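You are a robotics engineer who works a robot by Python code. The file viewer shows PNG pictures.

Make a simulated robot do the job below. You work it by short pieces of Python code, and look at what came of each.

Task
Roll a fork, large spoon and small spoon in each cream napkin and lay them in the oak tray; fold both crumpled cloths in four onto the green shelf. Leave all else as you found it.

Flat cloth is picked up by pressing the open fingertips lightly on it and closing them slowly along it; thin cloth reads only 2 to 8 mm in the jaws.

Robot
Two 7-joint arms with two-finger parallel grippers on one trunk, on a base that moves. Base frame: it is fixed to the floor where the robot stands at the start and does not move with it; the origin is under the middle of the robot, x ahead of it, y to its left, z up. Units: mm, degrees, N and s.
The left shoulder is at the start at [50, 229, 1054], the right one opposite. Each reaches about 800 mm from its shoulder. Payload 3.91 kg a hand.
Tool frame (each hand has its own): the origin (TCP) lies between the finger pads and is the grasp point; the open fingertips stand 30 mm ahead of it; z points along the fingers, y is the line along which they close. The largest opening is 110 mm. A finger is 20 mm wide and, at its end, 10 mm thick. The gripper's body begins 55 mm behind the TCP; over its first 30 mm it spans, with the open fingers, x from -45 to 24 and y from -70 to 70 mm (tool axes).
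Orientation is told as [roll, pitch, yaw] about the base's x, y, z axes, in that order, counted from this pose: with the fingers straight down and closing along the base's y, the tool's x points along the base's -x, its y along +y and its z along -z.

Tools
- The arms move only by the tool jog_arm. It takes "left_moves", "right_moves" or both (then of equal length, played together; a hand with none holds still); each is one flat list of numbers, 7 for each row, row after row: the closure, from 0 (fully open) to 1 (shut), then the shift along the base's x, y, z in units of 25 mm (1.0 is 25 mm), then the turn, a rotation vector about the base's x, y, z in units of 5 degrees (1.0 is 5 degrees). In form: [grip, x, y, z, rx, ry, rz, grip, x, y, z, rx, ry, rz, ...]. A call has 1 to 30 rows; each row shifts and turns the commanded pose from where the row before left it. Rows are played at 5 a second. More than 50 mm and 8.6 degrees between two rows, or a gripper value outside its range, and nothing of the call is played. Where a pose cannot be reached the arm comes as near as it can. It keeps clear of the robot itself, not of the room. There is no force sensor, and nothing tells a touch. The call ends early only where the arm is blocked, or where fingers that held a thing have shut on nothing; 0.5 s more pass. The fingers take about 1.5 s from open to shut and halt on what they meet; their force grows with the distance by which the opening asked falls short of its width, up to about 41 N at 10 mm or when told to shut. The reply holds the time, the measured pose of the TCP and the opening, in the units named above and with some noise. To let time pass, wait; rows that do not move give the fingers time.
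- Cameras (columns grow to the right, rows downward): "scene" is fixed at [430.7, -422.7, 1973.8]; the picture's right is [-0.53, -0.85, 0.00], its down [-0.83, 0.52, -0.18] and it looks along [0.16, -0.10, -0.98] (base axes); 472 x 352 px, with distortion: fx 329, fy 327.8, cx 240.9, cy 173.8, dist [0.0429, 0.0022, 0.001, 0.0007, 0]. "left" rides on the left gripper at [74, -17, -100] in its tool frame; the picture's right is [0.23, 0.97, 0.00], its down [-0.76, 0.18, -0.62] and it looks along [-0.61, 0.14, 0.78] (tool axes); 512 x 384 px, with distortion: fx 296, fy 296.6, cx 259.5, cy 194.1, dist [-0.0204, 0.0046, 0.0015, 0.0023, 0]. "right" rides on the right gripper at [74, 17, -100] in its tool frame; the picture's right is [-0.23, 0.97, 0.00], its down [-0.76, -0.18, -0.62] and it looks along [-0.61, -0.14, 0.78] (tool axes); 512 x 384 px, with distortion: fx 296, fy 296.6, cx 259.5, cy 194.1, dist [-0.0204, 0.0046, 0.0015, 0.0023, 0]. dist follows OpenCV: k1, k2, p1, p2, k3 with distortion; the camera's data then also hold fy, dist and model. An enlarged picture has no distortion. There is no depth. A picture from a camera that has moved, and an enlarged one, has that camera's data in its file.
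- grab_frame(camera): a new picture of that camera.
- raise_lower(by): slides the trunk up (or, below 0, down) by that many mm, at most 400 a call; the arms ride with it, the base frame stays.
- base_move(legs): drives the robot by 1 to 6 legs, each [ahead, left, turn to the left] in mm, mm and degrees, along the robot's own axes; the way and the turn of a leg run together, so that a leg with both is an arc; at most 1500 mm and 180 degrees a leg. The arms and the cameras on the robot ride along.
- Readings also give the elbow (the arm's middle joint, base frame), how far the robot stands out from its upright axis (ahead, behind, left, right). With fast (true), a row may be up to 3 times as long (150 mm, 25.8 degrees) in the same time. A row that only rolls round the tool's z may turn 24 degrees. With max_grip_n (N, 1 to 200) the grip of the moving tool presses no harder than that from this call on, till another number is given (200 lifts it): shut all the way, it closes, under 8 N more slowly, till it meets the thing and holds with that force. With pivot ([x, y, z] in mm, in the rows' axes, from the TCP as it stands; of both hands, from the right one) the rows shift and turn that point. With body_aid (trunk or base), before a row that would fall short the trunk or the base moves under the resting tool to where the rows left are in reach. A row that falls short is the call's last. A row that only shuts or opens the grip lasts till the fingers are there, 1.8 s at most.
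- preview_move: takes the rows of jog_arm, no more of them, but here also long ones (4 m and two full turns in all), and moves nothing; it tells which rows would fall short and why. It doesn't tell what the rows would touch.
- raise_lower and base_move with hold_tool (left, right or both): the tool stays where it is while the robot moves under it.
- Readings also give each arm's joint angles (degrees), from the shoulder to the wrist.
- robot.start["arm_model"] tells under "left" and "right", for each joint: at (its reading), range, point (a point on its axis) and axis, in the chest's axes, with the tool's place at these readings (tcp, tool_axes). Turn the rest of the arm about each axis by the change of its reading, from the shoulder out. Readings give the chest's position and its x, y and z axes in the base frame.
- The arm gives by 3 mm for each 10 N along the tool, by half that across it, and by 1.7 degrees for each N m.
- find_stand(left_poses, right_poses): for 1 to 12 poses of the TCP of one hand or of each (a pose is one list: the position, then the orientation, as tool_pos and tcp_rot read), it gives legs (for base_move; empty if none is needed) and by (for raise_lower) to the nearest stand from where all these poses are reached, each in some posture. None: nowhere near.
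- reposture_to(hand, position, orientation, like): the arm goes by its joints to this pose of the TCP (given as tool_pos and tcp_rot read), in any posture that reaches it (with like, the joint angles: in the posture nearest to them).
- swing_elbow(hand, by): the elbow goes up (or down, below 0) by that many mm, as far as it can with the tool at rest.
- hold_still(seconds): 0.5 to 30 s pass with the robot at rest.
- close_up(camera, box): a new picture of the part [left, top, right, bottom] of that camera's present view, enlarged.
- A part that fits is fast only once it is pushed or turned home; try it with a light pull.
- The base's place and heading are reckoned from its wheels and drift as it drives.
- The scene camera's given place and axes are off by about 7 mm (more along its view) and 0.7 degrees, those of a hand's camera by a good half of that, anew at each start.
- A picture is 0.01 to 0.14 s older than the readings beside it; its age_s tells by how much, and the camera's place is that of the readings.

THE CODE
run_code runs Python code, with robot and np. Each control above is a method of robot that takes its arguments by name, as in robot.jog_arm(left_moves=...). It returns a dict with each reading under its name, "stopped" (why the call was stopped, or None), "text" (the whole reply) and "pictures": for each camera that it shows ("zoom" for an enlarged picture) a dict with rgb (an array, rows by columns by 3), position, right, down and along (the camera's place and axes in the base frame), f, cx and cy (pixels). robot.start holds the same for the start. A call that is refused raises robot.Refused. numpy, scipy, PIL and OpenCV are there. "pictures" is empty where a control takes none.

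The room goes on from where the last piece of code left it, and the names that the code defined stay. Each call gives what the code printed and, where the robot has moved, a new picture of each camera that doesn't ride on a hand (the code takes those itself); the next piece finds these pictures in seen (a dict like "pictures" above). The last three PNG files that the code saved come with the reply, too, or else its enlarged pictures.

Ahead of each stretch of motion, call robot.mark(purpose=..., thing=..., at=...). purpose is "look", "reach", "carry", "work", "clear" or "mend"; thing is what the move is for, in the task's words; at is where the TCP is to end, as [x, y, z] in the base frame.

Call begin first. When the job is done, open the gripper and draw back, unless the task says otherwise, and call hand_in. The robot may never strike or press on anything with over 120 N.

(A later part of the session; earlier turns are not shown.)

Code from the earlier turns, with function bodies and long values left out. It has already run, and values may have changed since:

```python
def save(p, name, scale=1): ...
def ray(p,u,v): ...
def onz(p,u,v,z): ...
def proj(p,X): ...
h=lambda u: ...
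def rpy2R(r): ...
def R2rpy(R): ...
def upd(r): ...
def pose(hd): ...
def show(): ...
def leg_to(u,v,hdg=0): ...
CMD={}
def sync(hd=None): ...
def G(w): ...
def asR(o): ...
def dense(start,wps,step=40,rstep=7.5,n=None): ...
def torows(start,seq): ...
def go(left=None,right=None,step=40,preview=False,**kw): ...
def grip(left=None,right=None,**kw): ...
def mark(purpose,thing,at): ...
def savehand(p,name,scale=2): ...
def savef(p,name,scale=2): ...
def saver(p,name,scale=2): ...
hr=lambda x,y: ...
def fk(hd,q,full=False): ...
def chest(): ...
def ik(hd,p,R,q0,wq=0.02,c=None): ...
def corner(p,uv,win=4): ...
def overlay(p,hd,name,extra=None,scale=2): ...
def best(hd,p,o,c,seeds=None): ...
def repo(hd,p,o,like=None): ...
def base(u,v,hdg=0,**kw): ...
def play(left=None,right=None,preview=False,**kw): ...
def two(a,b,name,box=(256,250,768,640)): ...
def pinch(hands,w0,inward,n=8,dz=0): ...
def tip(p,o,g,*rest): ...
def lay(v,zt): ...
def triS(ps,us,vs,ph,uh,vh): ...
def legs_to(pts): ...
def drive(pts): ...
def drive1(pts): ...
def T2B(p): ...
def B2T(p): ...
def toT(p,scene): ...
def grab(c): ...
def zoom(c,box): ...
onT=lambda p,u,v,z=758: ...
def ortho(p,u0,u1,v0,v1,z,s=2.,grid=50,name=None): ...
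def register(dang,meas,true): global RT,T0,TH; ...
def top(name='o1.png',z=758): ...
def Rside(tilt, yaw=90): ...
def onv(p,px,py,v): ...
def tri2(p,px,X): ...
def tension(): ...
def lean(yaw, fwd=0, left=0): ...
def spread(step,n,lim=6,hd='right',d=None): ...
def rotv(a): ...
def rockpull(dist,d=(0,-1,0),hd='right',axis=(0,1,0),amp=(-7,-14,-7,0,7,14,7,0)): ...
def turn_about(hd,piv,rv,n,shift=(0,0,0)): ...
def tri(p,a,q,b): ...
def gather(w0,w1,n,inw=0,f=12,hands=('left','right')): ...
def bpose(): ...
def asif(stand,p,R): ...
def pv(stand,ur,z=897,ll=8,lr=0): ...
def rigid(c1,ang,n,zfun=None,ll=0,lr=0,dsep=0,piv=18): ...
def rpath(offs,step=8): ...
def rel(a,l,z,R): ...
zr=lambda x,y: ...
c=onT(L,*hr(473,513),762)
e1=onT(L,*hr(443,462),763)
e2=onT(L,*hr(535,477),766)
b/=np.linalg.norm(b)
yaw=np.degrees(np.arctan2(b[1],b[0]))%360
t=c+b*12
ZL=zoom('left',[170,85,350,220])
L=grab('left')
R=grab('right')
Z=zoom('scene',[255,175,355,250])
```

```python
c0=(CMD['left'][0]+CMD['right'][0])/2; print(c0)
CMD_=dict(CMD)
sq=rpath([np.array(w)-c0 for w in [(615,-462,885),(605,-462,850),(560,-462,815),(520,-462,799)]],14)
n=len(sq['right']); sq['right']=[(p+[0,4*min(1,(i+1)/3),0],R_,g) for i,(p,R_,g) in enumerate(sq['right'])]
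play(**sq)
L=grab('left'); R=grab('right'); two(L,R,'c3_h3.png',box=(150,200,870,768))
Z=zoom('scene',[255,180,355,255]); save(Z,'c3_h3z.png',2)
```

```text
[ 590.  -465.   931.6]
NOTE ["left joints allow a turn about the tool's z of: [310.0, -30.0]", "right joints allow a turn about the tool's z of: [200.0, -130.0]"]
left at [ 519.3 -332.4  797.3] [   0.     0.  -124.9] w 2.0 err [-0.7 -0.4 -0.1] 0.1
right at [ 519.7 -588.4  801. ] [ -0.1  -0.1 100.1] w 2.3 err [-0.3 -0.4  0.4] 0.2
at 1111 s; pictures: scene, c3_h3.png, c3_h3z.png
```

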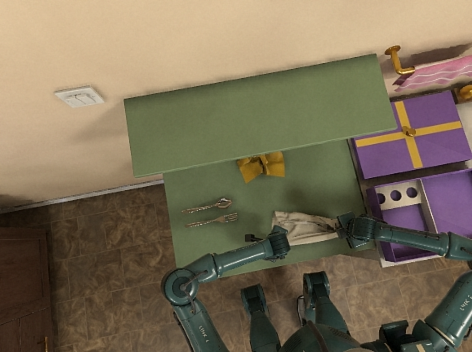

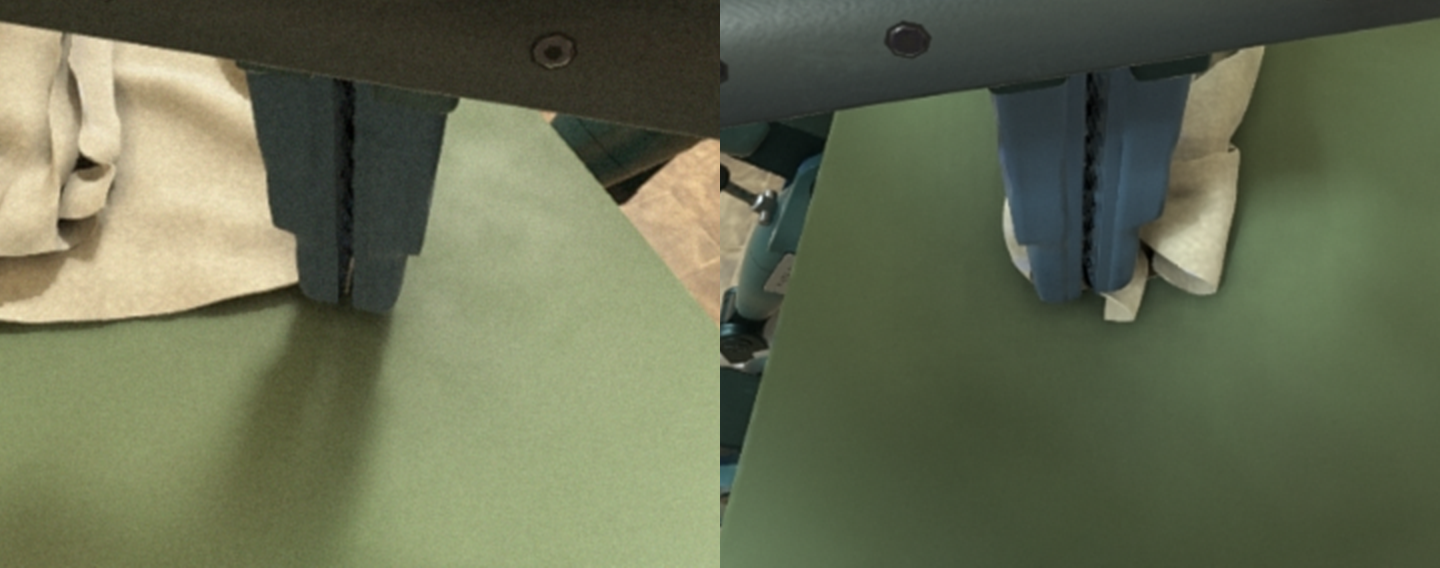

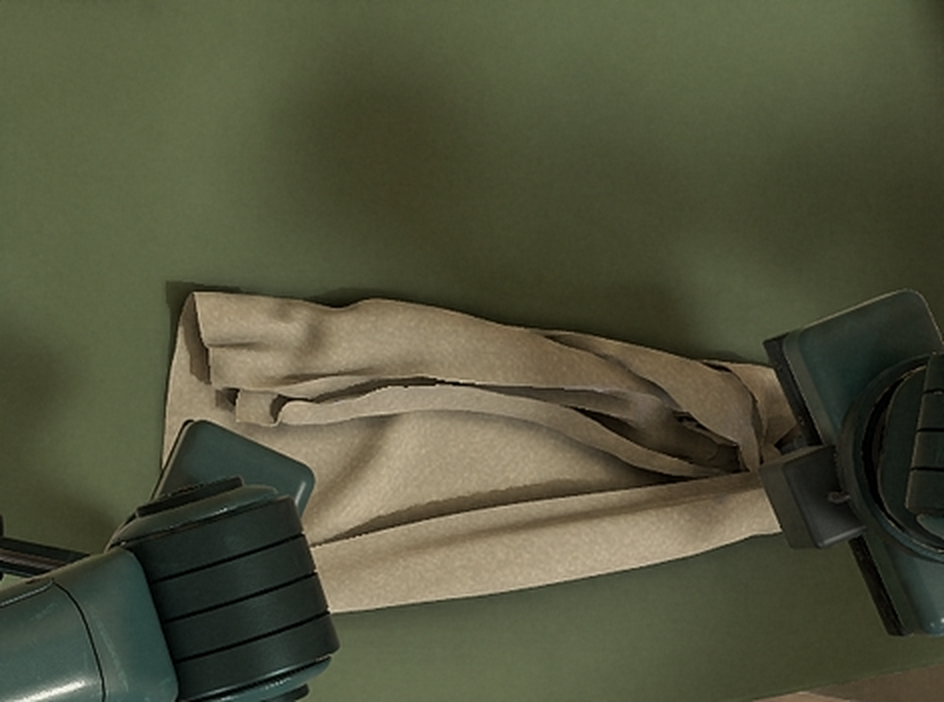

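```python
Z1=zoom('scene',[305,208,345,238]); save(Z1,'c3_h4a.png',2)
Z2=zoom('scene',[268,205,308,235]); save(Z2,'c3_h4b.png',2)
ZL=zoom('left',[330,70,512,230]); saver(ZL,'c3_h4l.png',2)
```

```text
at 1111 s; pictures: c3_h4a.png, c3_h4b.png, c3_h4l.png
```

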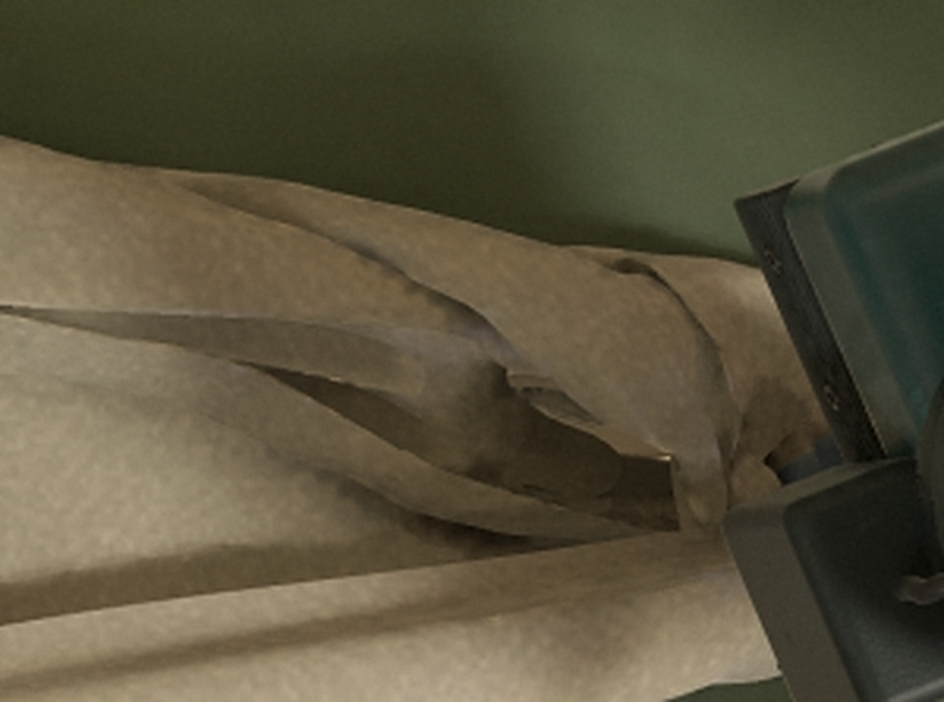

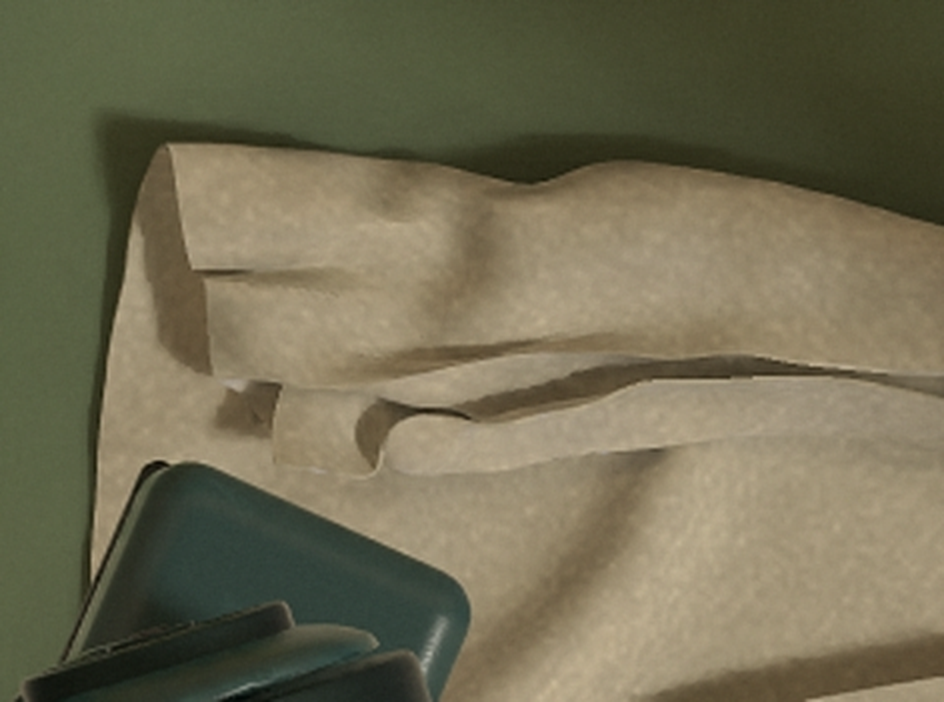

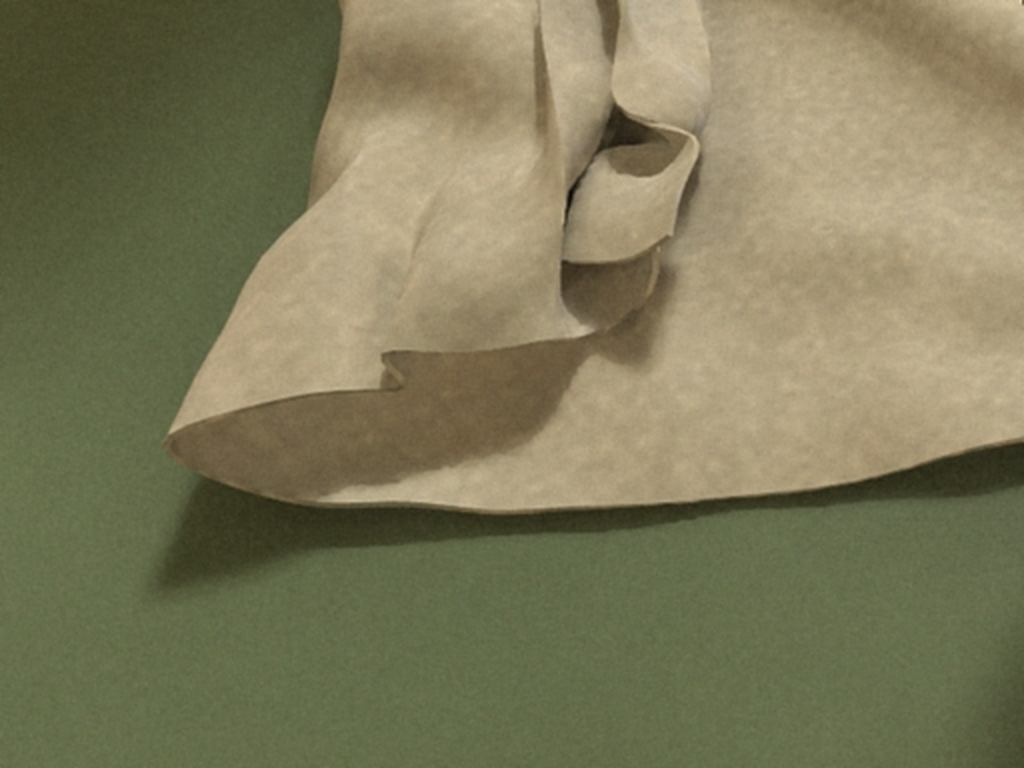

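```python
Z=Z2
for nm,p,q in [('corner',(672,237),(275,465)),('curl top',(697,140),(378,470)),('tip',(565,260),(278,390)),('edge',(565,335),(215,378))]:
    X=onT(Z2,q[0]/2,q[1]/2,765); print(nm,X.round(),onT(ZL,*hr(*p),765).round(),tri2(ZL,hr(*p),X) if False else tri(ZL,hr(*p),Z2,(q[0]/2,q[1]/2)))
grip(left=G(22))
go(left=[((522,-330,820),(0,0,238),G(26),12),((575,-345,830),(0,0,268),G(28),20)])
L=grab('left'); ZL2=zoom('left',[170,70,350,205]); saver(ZL2,'c3_h5l.png',2)
ortho(L,540,640,-410,-310,770,7,grid=10,name='c3_h5o.png');
```

```text
corner [ 575. -379.  765.] [ 577. -375.  765.] (array([ 576., -379.,  761.]), np.float64(3.3))
curl top [ 571. -395.  765.] [ 572. -389.  765.] (array([ 572., -395.,  759.]), np.float64(2.6))
tip [ 586. -382.  765.] [ 589. -377.  765.] (array([ 588., -382.,  760.]), np.float64(4.7))
edge [ 589. -373.  765.] [ 590. -366.  765.] (array([ 591., -373.,  757.]), np.float64(2.7))
NOTE ["left joints allow a turn about the tool's z of: [310.0, -30.0]"]
left at [ 519.4 -331.1  797.2] [   0.     0.  -124.9] w 21.8 err [-0.6  0.9 -0.2] 0.1
NOTE ["left joints allow a turn about the tool's z of: [330.0, -10.0]"]
left at [ 573.9 -345.1  830.1] [ -0.1   0.2 -92.1] w 25.7 err [-1.1 -0.1  0.1] 0.2
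at 1113 s; pictures: scene, c3_h5l.png, c3_h5o.png
```

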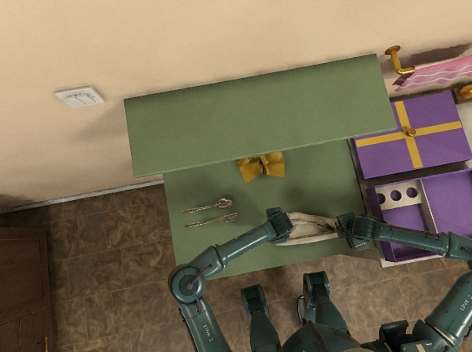

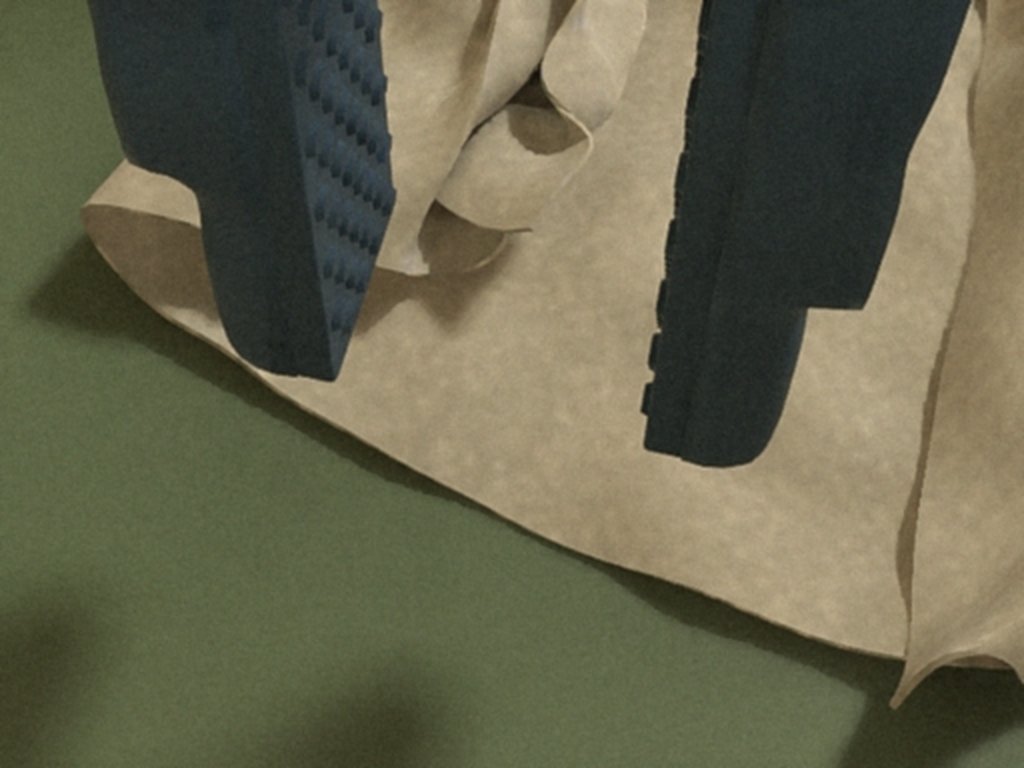

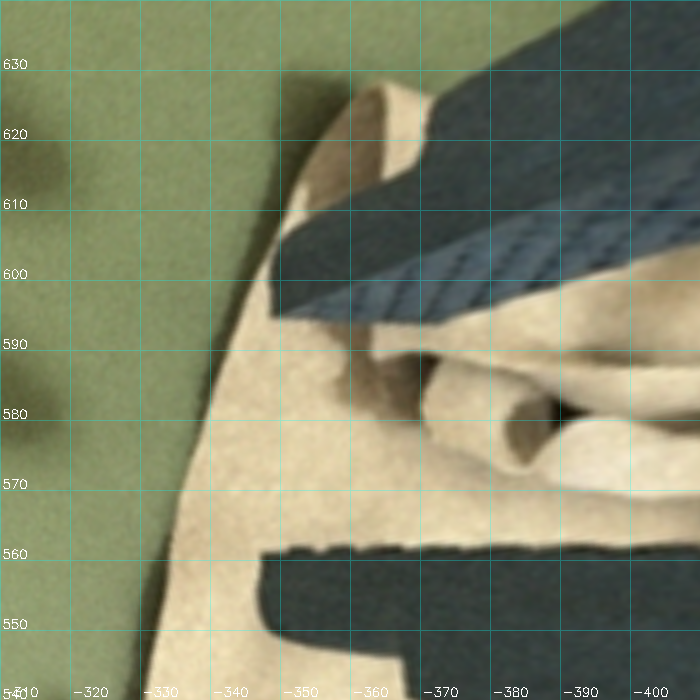

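```python
go(left=[((581,-374,812),(0,0,268),G(25),14),((581,-376,793.5),(0,0,268),G(25),6)])
grip(left=1.0,max_grip_n=30)
go(left=[((586,-372,815),(0,0,268),1.0,8),((630,-365,850),(0,0,275),1.0,12),((675,-368,835),(0,0,275),1.0,12)])
print(tension())
L=grab('left'); saver(L,'c3_h6l.png',2)
Z=zoom('scene',[255,175,355,250]); save(Z,'c3_h6z.png',2)
```

```text
NOTE ["left joints allow a turn about the tool's z of: [330.0, -10.0]"]
left at [ 580.2 -376.5  793.3] [  0.1   0.2 -92.3] w 25.7 err [-0.8 -0.5 -0.2] 0.4
NOTE ["left joints allow a turn about the tool's z of: [330.0, -10.0]"]
left at [ 580.3 -376.7  793.8] [  0.1   0.1 -92.3] w 2.0 err [-0.7 -0.7  0.3] 0.3
NOTE ["left joints allow a turn about the tool's z of: [320.0, -20.0]"]
left at [ 671.3 -371.7  835.1] [ -0.4  -0.4 -85.5] w 2.3 err [-3.7 -3.7  0.1] 0.8
7.89379032480219
at 1119 s; pictures: scene, c3_h6l.png, c3_h6z.png
```

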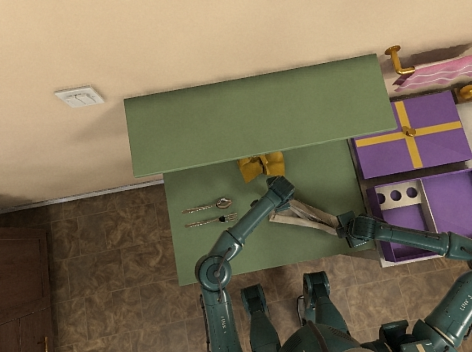

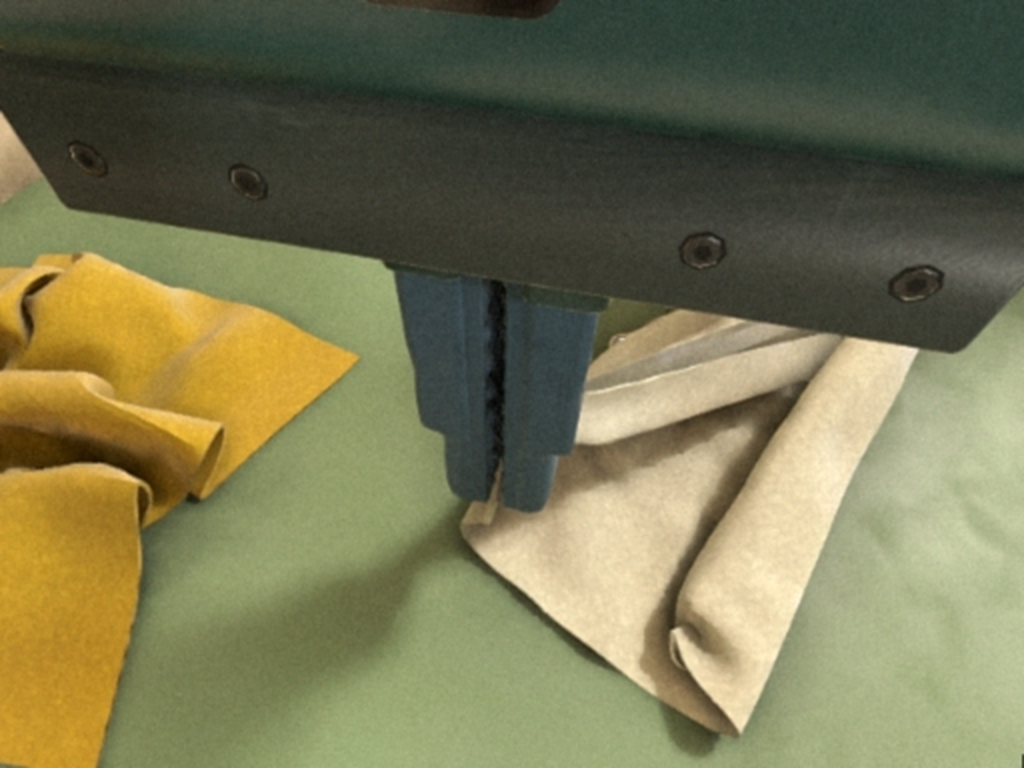

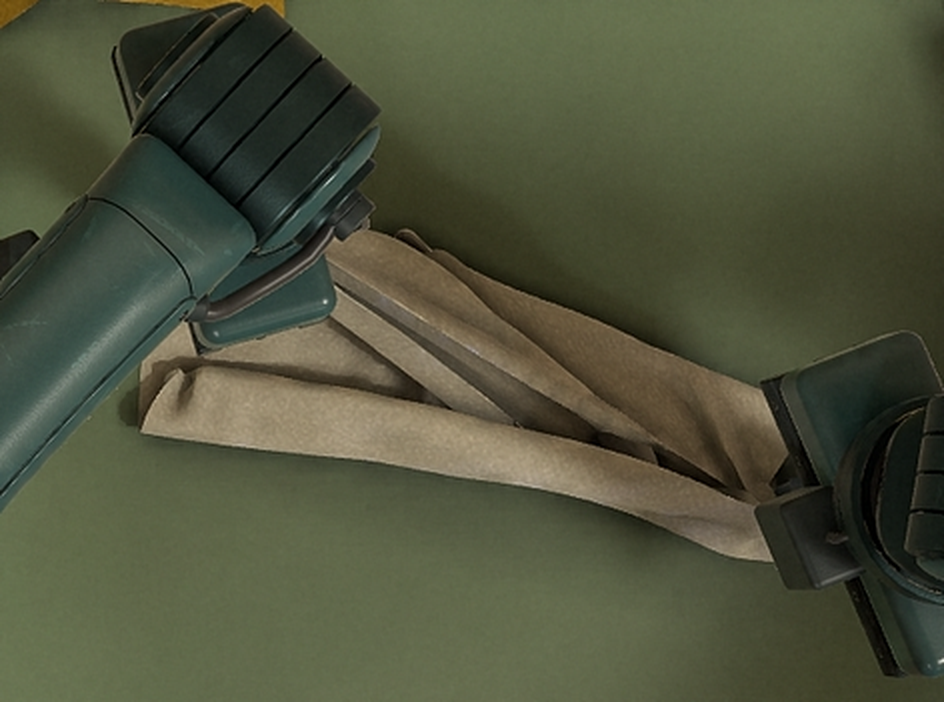

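```python
Z1=zoom('scene',[290,195,345,236.25]); save(Z1,'c3_h7a.png',2)
R=grab('right'); ZR=zoom('right',[130,85,350,250]); saver(ZR,'c3_h7r.png',2); print(tension())
```

```text
7.89379032480219
at 1119 s; pictures: c3_h7a.png, c3_h7r.png
```

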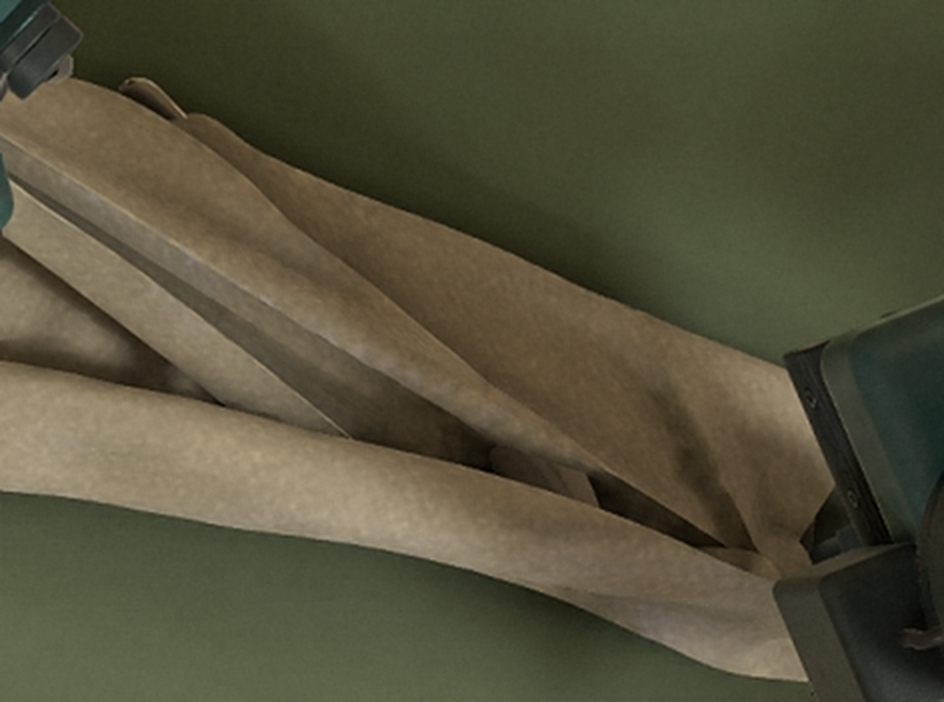

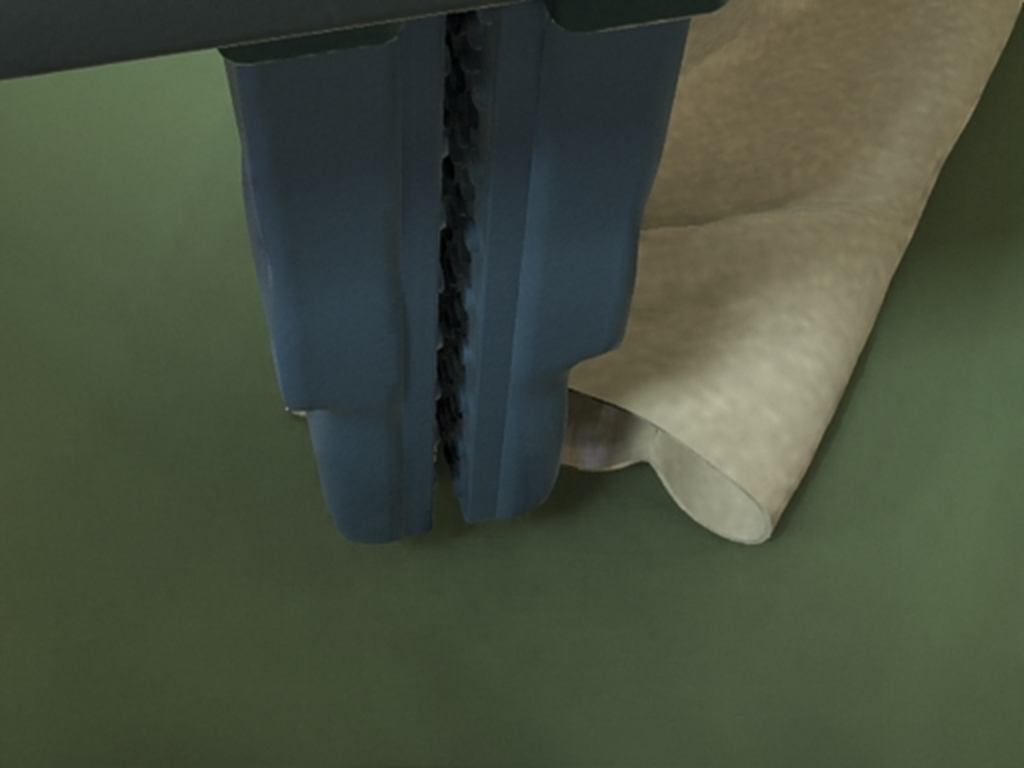

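```python
d=CMD['right'][0]-CMD['left'][0]; d[2]=0; d/=np.linalg.norm(d)
t=rockpull(0.0,d=d,hd='right',axis=(0,0,1),amp=(-8,-16,-24,-32,-24,-16,-8,0,8,16,8,0))
if t<7.5: spread(5,6,lim=8.5,hd='right',d=d)
Z1=zoom('scene',[275,185,365,252.5]); save(Z1,'c3_h8a.png',2)
```

```text
sep 264.0 tension 6.8 w 2.3 2.3
sep 267.0 tension mm 9.6 w 2.3 2.3
at 1123 s; pictures: scene, c3_h8a.png
```

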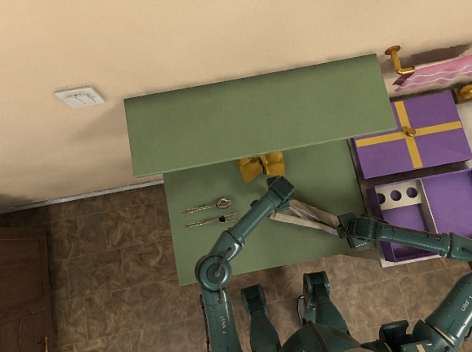

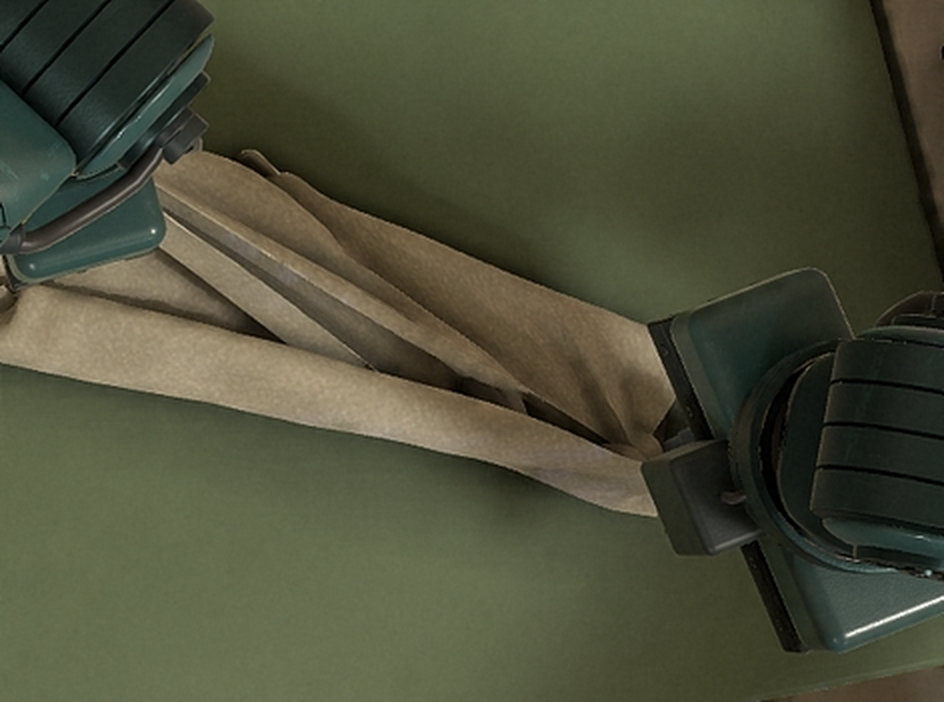

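```python
p,R_,g=CMD['left']
go(left=[(p+d*16+[0,0,-10],R_,g,6)])
grip(right=G(24))
go(right=[((516,-596,825),(0,0,100),G(40),12),((525,-600,835),(0,0,110),G(70),14)])
R=grab('right'); ZR=zoom('right',[170,85,350,220]); saver(ZR,'c3_h9r.png',2)
Z1=zoom('scene',[310,205,350,235]); save(Z1,'c3_h9a.png',2)
```

```text
NOTE ["left joints allow a turn about the tool's z of: [320.0, -20.0]"]
left at [ 664.6 -381.6  824.7] [  0.    0.  -85.2] w 2.3 err [-1.2 -0.5 -0.3] 0.2
NOTE ["right joints allow a turn about the tool's z of: [200.0, -130.0]"]
right at [ 517.  -592.8  800.6] [ 0.  -0.2 99.9] w 24.1 err [-0.1 -0.7 -0. ] 0.2
NOTE ["right joints allow a turn about the tool's z of: [220.0, -120.0]"]
right at [ 525.4 -600.4  834.7] [  0.   -0.3 110. ] w 70.3 err [ 0.4 -0.4 -0.3] 0.3
at 1126 s; pictures: scene, c3_h9r.png, c3_h9a.png
```

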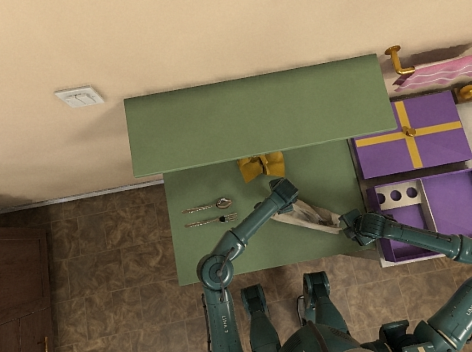

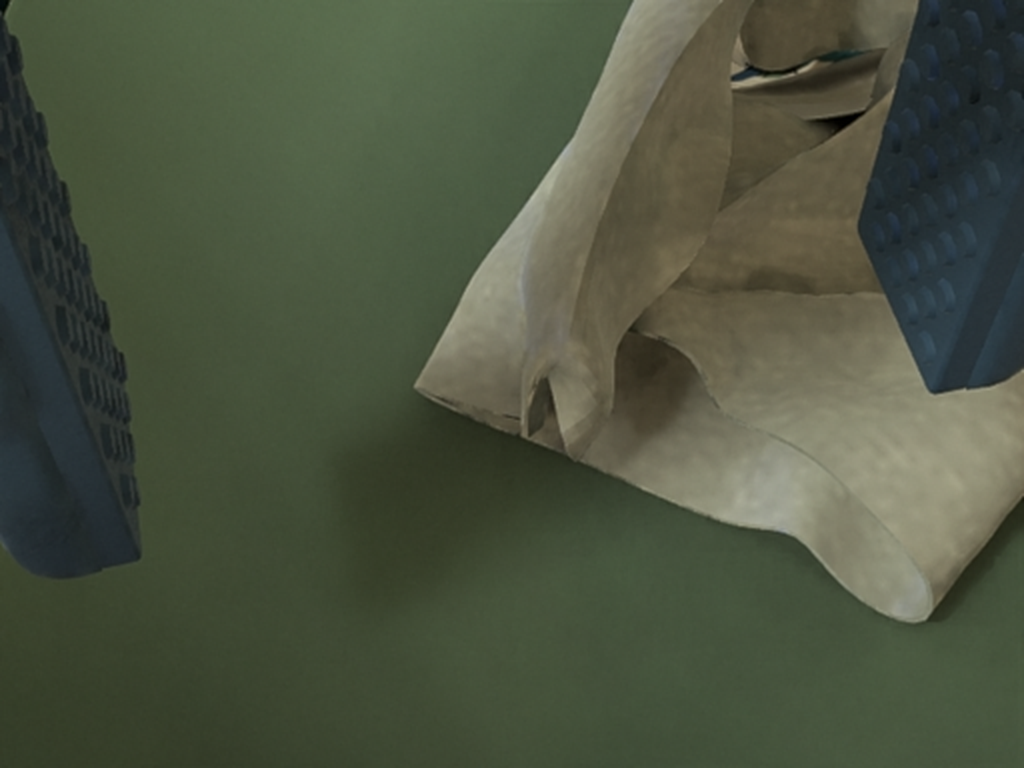

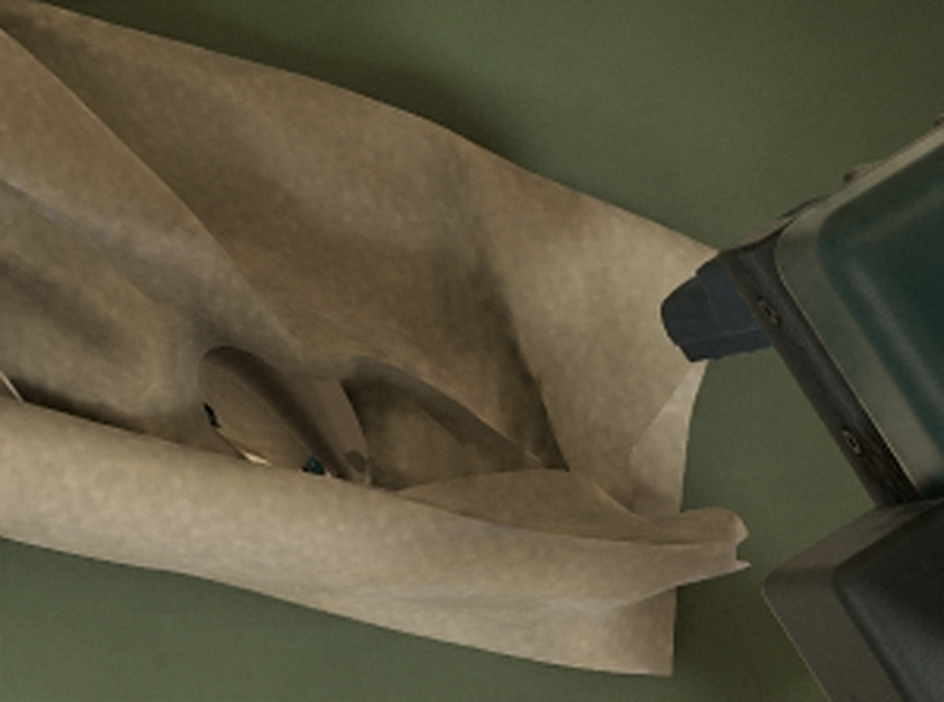

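```python
for nm,p,q in [('corner',(575,457),(745,535)),('corner2',(525,436),(747,565)),('near fold',(417,388),(672,672)),('bowl tip',(870,112),(368,470))]:
    X=onT(Z1,q[0]/2,q[1]/2,770); print(nm,X.round(),onT(ZR,*hr(*p),770).round(),tri(ZR,hr(*p),Z1,(q[0]/2,q[1]/2)))
```

```text
corner [ 522. -595.  770.] [ 531. -588.  770.] (array([ 527., -593.,  779.]), np.float64(8.6))
corner2 [ 518. -595.  770.] [ 525. -586.  770.] (array([ 522., -591.,  780.]), np.float64(7.6))
near fold [ 504. -579.  770.] [ 512. -581.  770.] (array([ 508., -580.,  767.]), np.float64(8.0))
bowl tip [ 543. -541.  770.] [ 564. -534.  770.] (array([ 553., -540.,  779.]), np.float64(19.4))
at 1126 s; pictures: none, as the robot has not moved
```

```python
go(right=[((528,-595,818),(0,0,100),G(24),10),((528,-594,801),(0,0,100),G(22),6)])
R=grab('right'); ZR=zoom('right',[190,100,330,205]); saver(ZR,'c3_i1a.png',2)
grip(right=1.0,max_grip_n=30)
spread(8,8,lim=3,hd='right',d=(-0.55,-0.8,0.25))
Z1=zoom('scene',[275,185,365,252.5]); save(Z1,'c3_i1z.png',2)
R=grab('right'); ZR=zoom('right',[130,60,350,225]); saver(ZR,'c3_i1b.png',2)
```

```text
NOTE ["right joints allow a turn about the tool's z of: [200.0, -130.0]"]
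right at [ 528.6 -594.8  800.9] [  0.1  -0.3 100. ] w 21.8 err [ 0.6 -0.8 -0.1] 0.3
NOTE ["right joints allow a turn about the tool's z of: [200.0, -130.0]"]
right at [ 528.5 -594.9  800.8] [  0.1  -0.3 100. ] w 1.7 err [ 0.5 -0.9 -0.2] 0.3
sep 263.0 tension mm -1.1 w 2.3 1.7
sep 270.0 tension mm -0.6 w 2.3 1.7
sep 278.0 tension mm -0.9 w 2.3 1.7
sep 286.0 tension mm -0.9 w 2.3 1.7
sep 294.0 tension mm -1.4 w 2.3 1.7
sep 302.0 tension mm -1.8 w 2.3 1.7
sep 310.0 tension mm -1.9 w 2.3 1.7
sep 317.0 tension mm -1.1 w 2.3 1.7
at 1137 s; pictures: scene, c3_i1a.png, c3_i1z.png, c3_i1b.png
```

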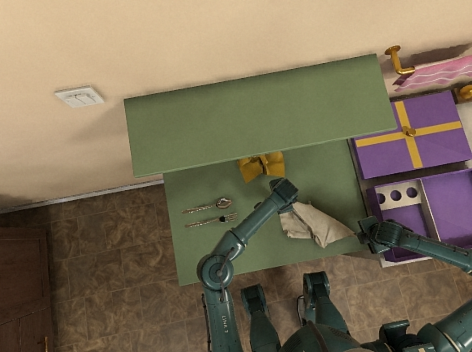

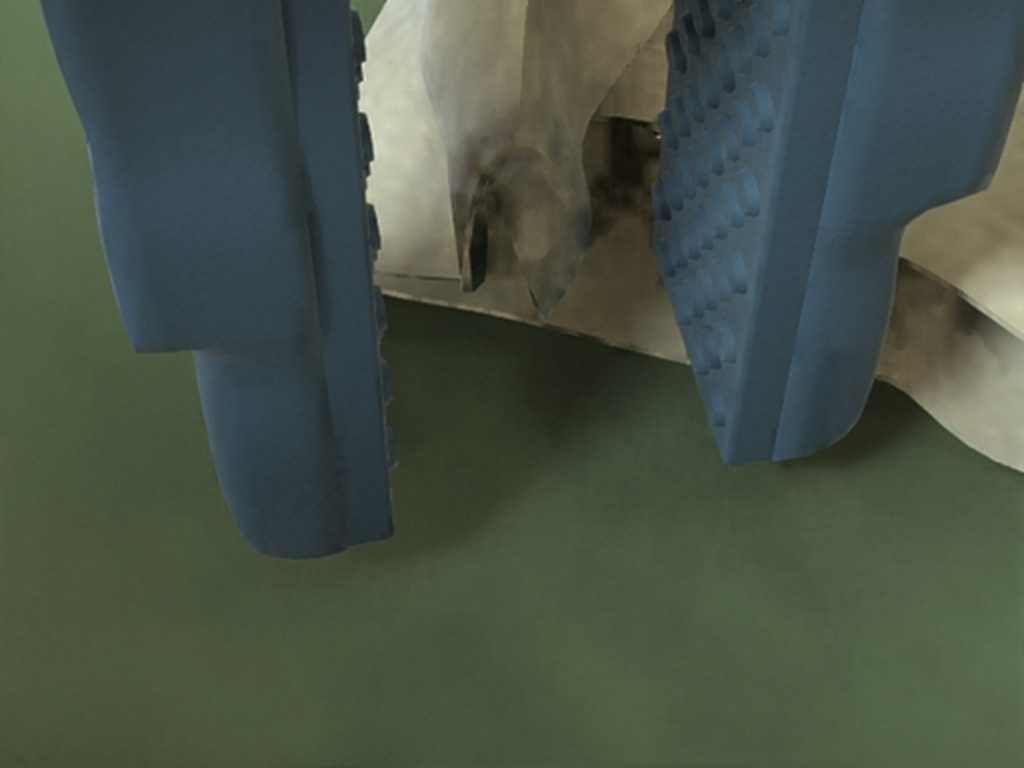

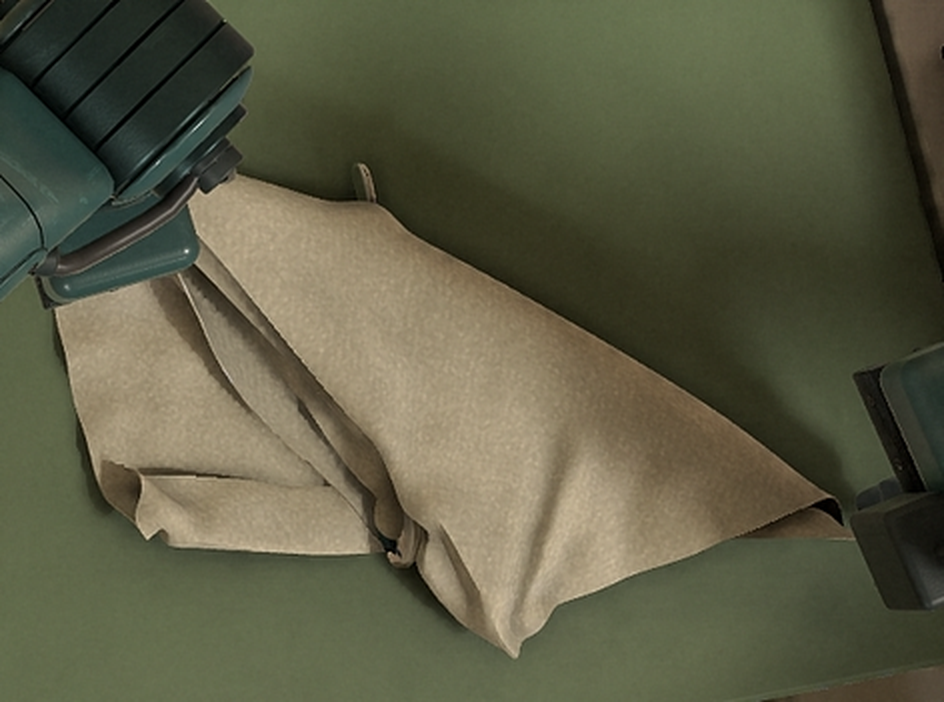

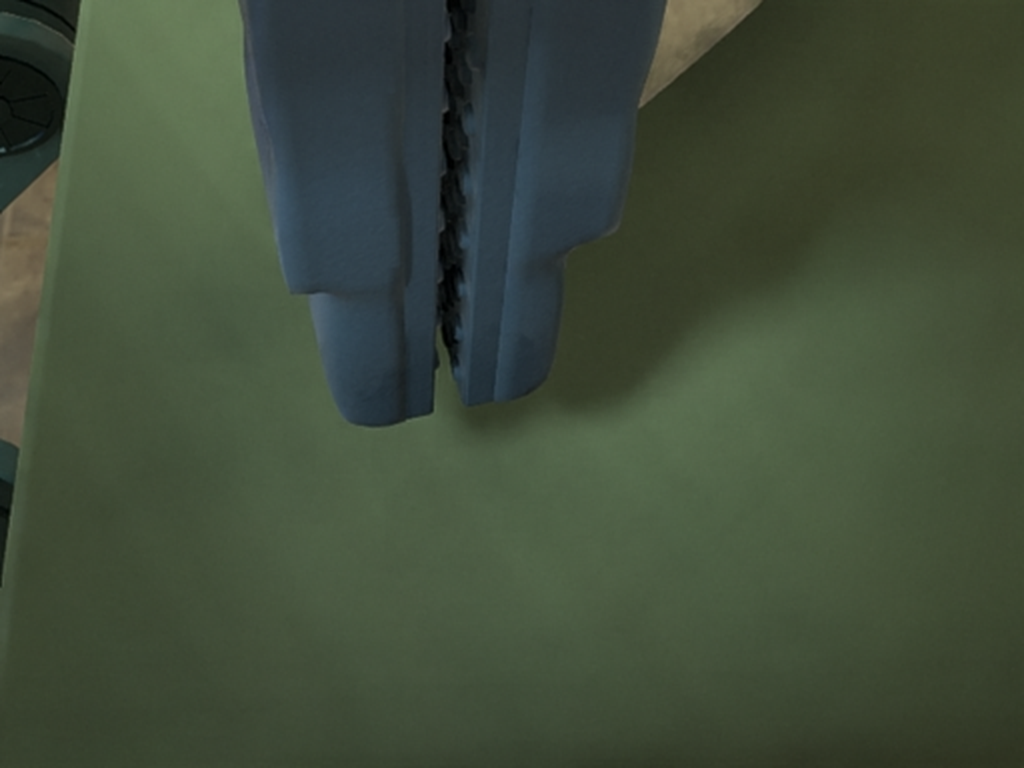

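```python
Z1=zoom('scene',[298,225,330,249]); save(Z1,'c3_i2a.png',2)
Z2=zoom('scene',[280,190,360,250]); ortho(Z2,450,680,-600,-360,765,4,grid=20,name='c3_i2o.png')
L=grab('left'); saver(L,'c3_i2l.png',2)
```

```text
at 1137 s; pictures: c3_i2a.png, c3_i2o.png, c3_i2l.png
```

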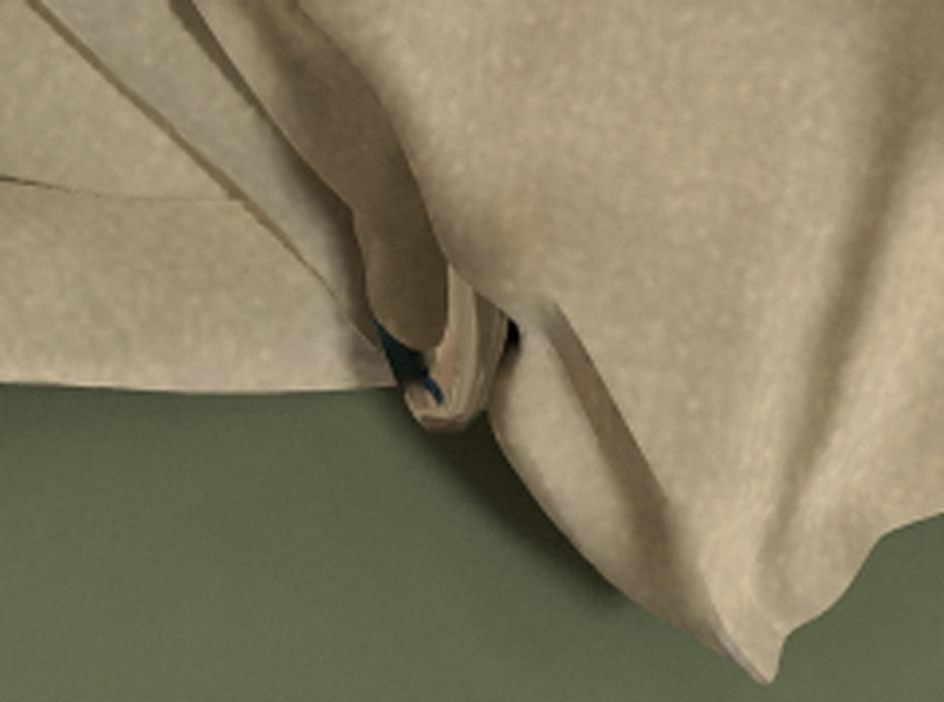

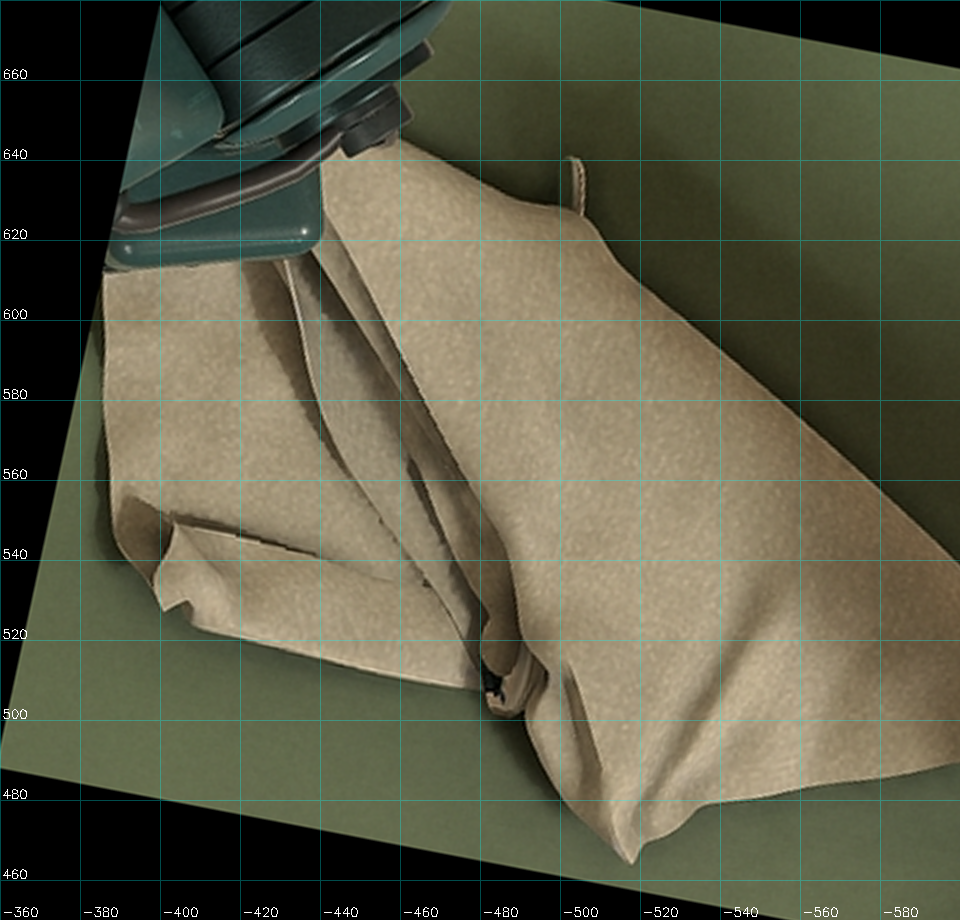

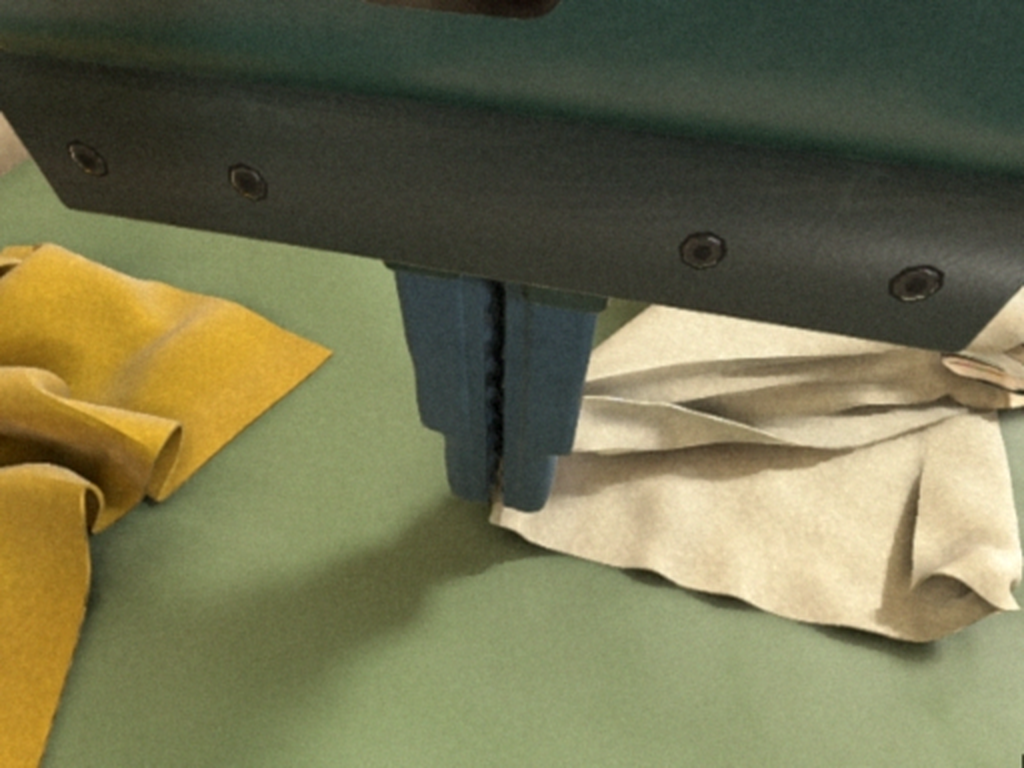

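```python
mark('mend','small spoon',(508,-487,795))
p,R_,g=CMD['right']
go(right=[(p+[3,8,-17],R_,g,6)])
grip(right=G(22))
go(right=[(p+[0,4,15],R_,G(26),14),((490,-560,860),(0,0,45),G(30),25),((503,-486,832),(0,0,-7),G(30),20)])
R=grab('right'); ZR=zoom('right',[170,70,350,205]); saver(ZR,'c3_i3r.png',2)
ortho(R,470,570,-540,-440,770,7,grid=10,name='c3_i3o.png');
```

```text
NOTE ["right joints allow a turn about the tool's z of: [210.0, -130.0]"]
right at [ 495.2 -639.1  800.5] [ 0.2 -0.2 99.9] w 1.7 err [-0.7 -2.   0.5] 0.3
NOTE ["right joints allow a turn about the tool's z of: [210.0, -130.0]"]
right at [ 495.4 -638.9  800.6] [ 0.1 -0.2 99.9] w 21.8 err [-0.5 -1.9  0.6] 0.2
NOTE ["right joints allow a turn about the tool's z of: [80.0, -260.0]"]
right at [ 502.8 -487.7  832.6] [ 0.  -0.2 -7. ] w 30.7 err [-0.2 -1.7  0.6] 0.2
at 1143 s; pictures: scene, c3_i3r.png, c3_i3o.png
```

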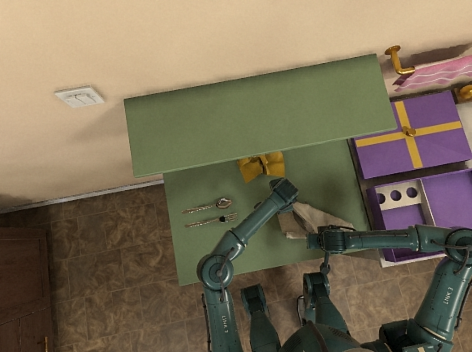

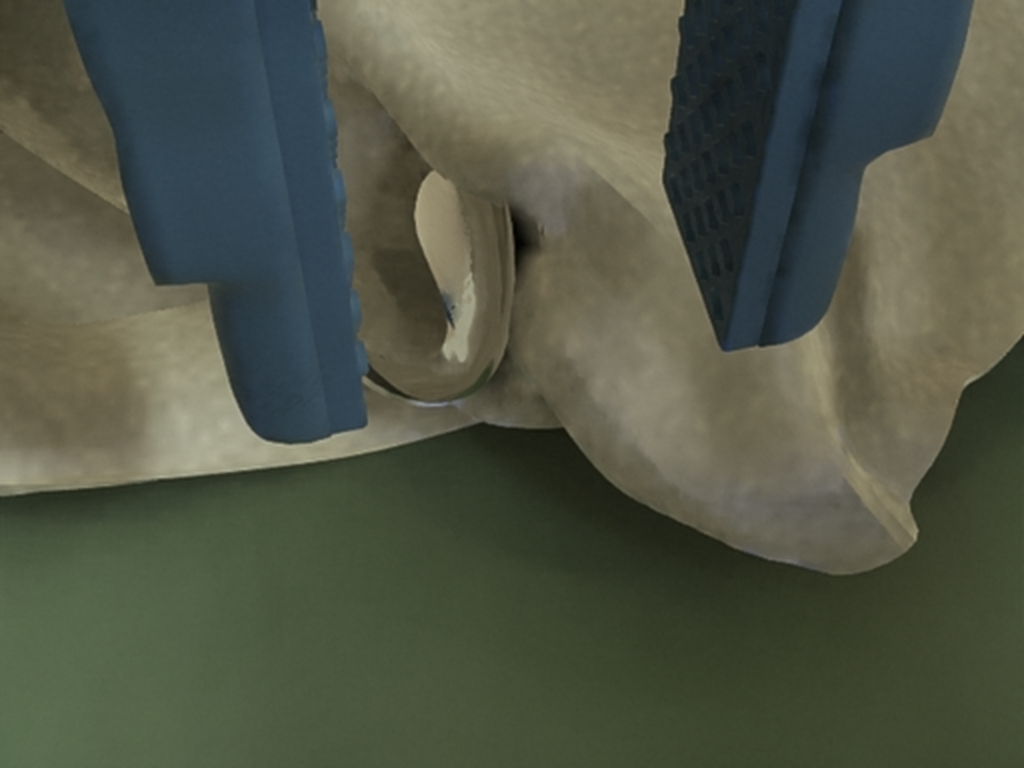

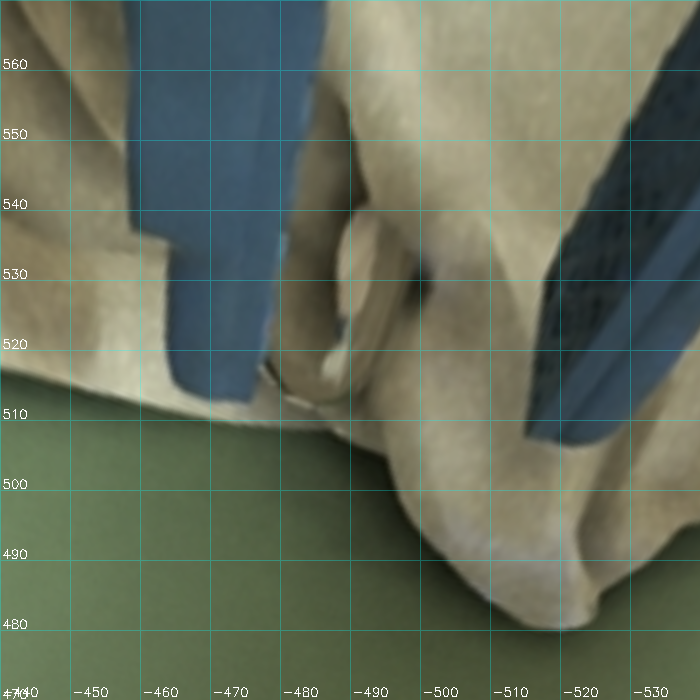

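```python
sync('right')
ZRa=ZR
go(right=[((494,-484,812),(0,0,-7),G(30),10)])
R=grab('right'); ZR=zoom('right',[190,100,330,205]); saver(ZR,'c3_i4r.png',2)
```

```text
NOTE ["right joints allow a turn about the tool's z of: [80.0, -260.0]"]
right at [ 493.8 -484.1  812.3] [ 0.   0.3 -6.9] w 30.7 err [-0.2 -0.1  0.3] 0.3
at 1144 s; pictures: scene, c3_i4r.png
```

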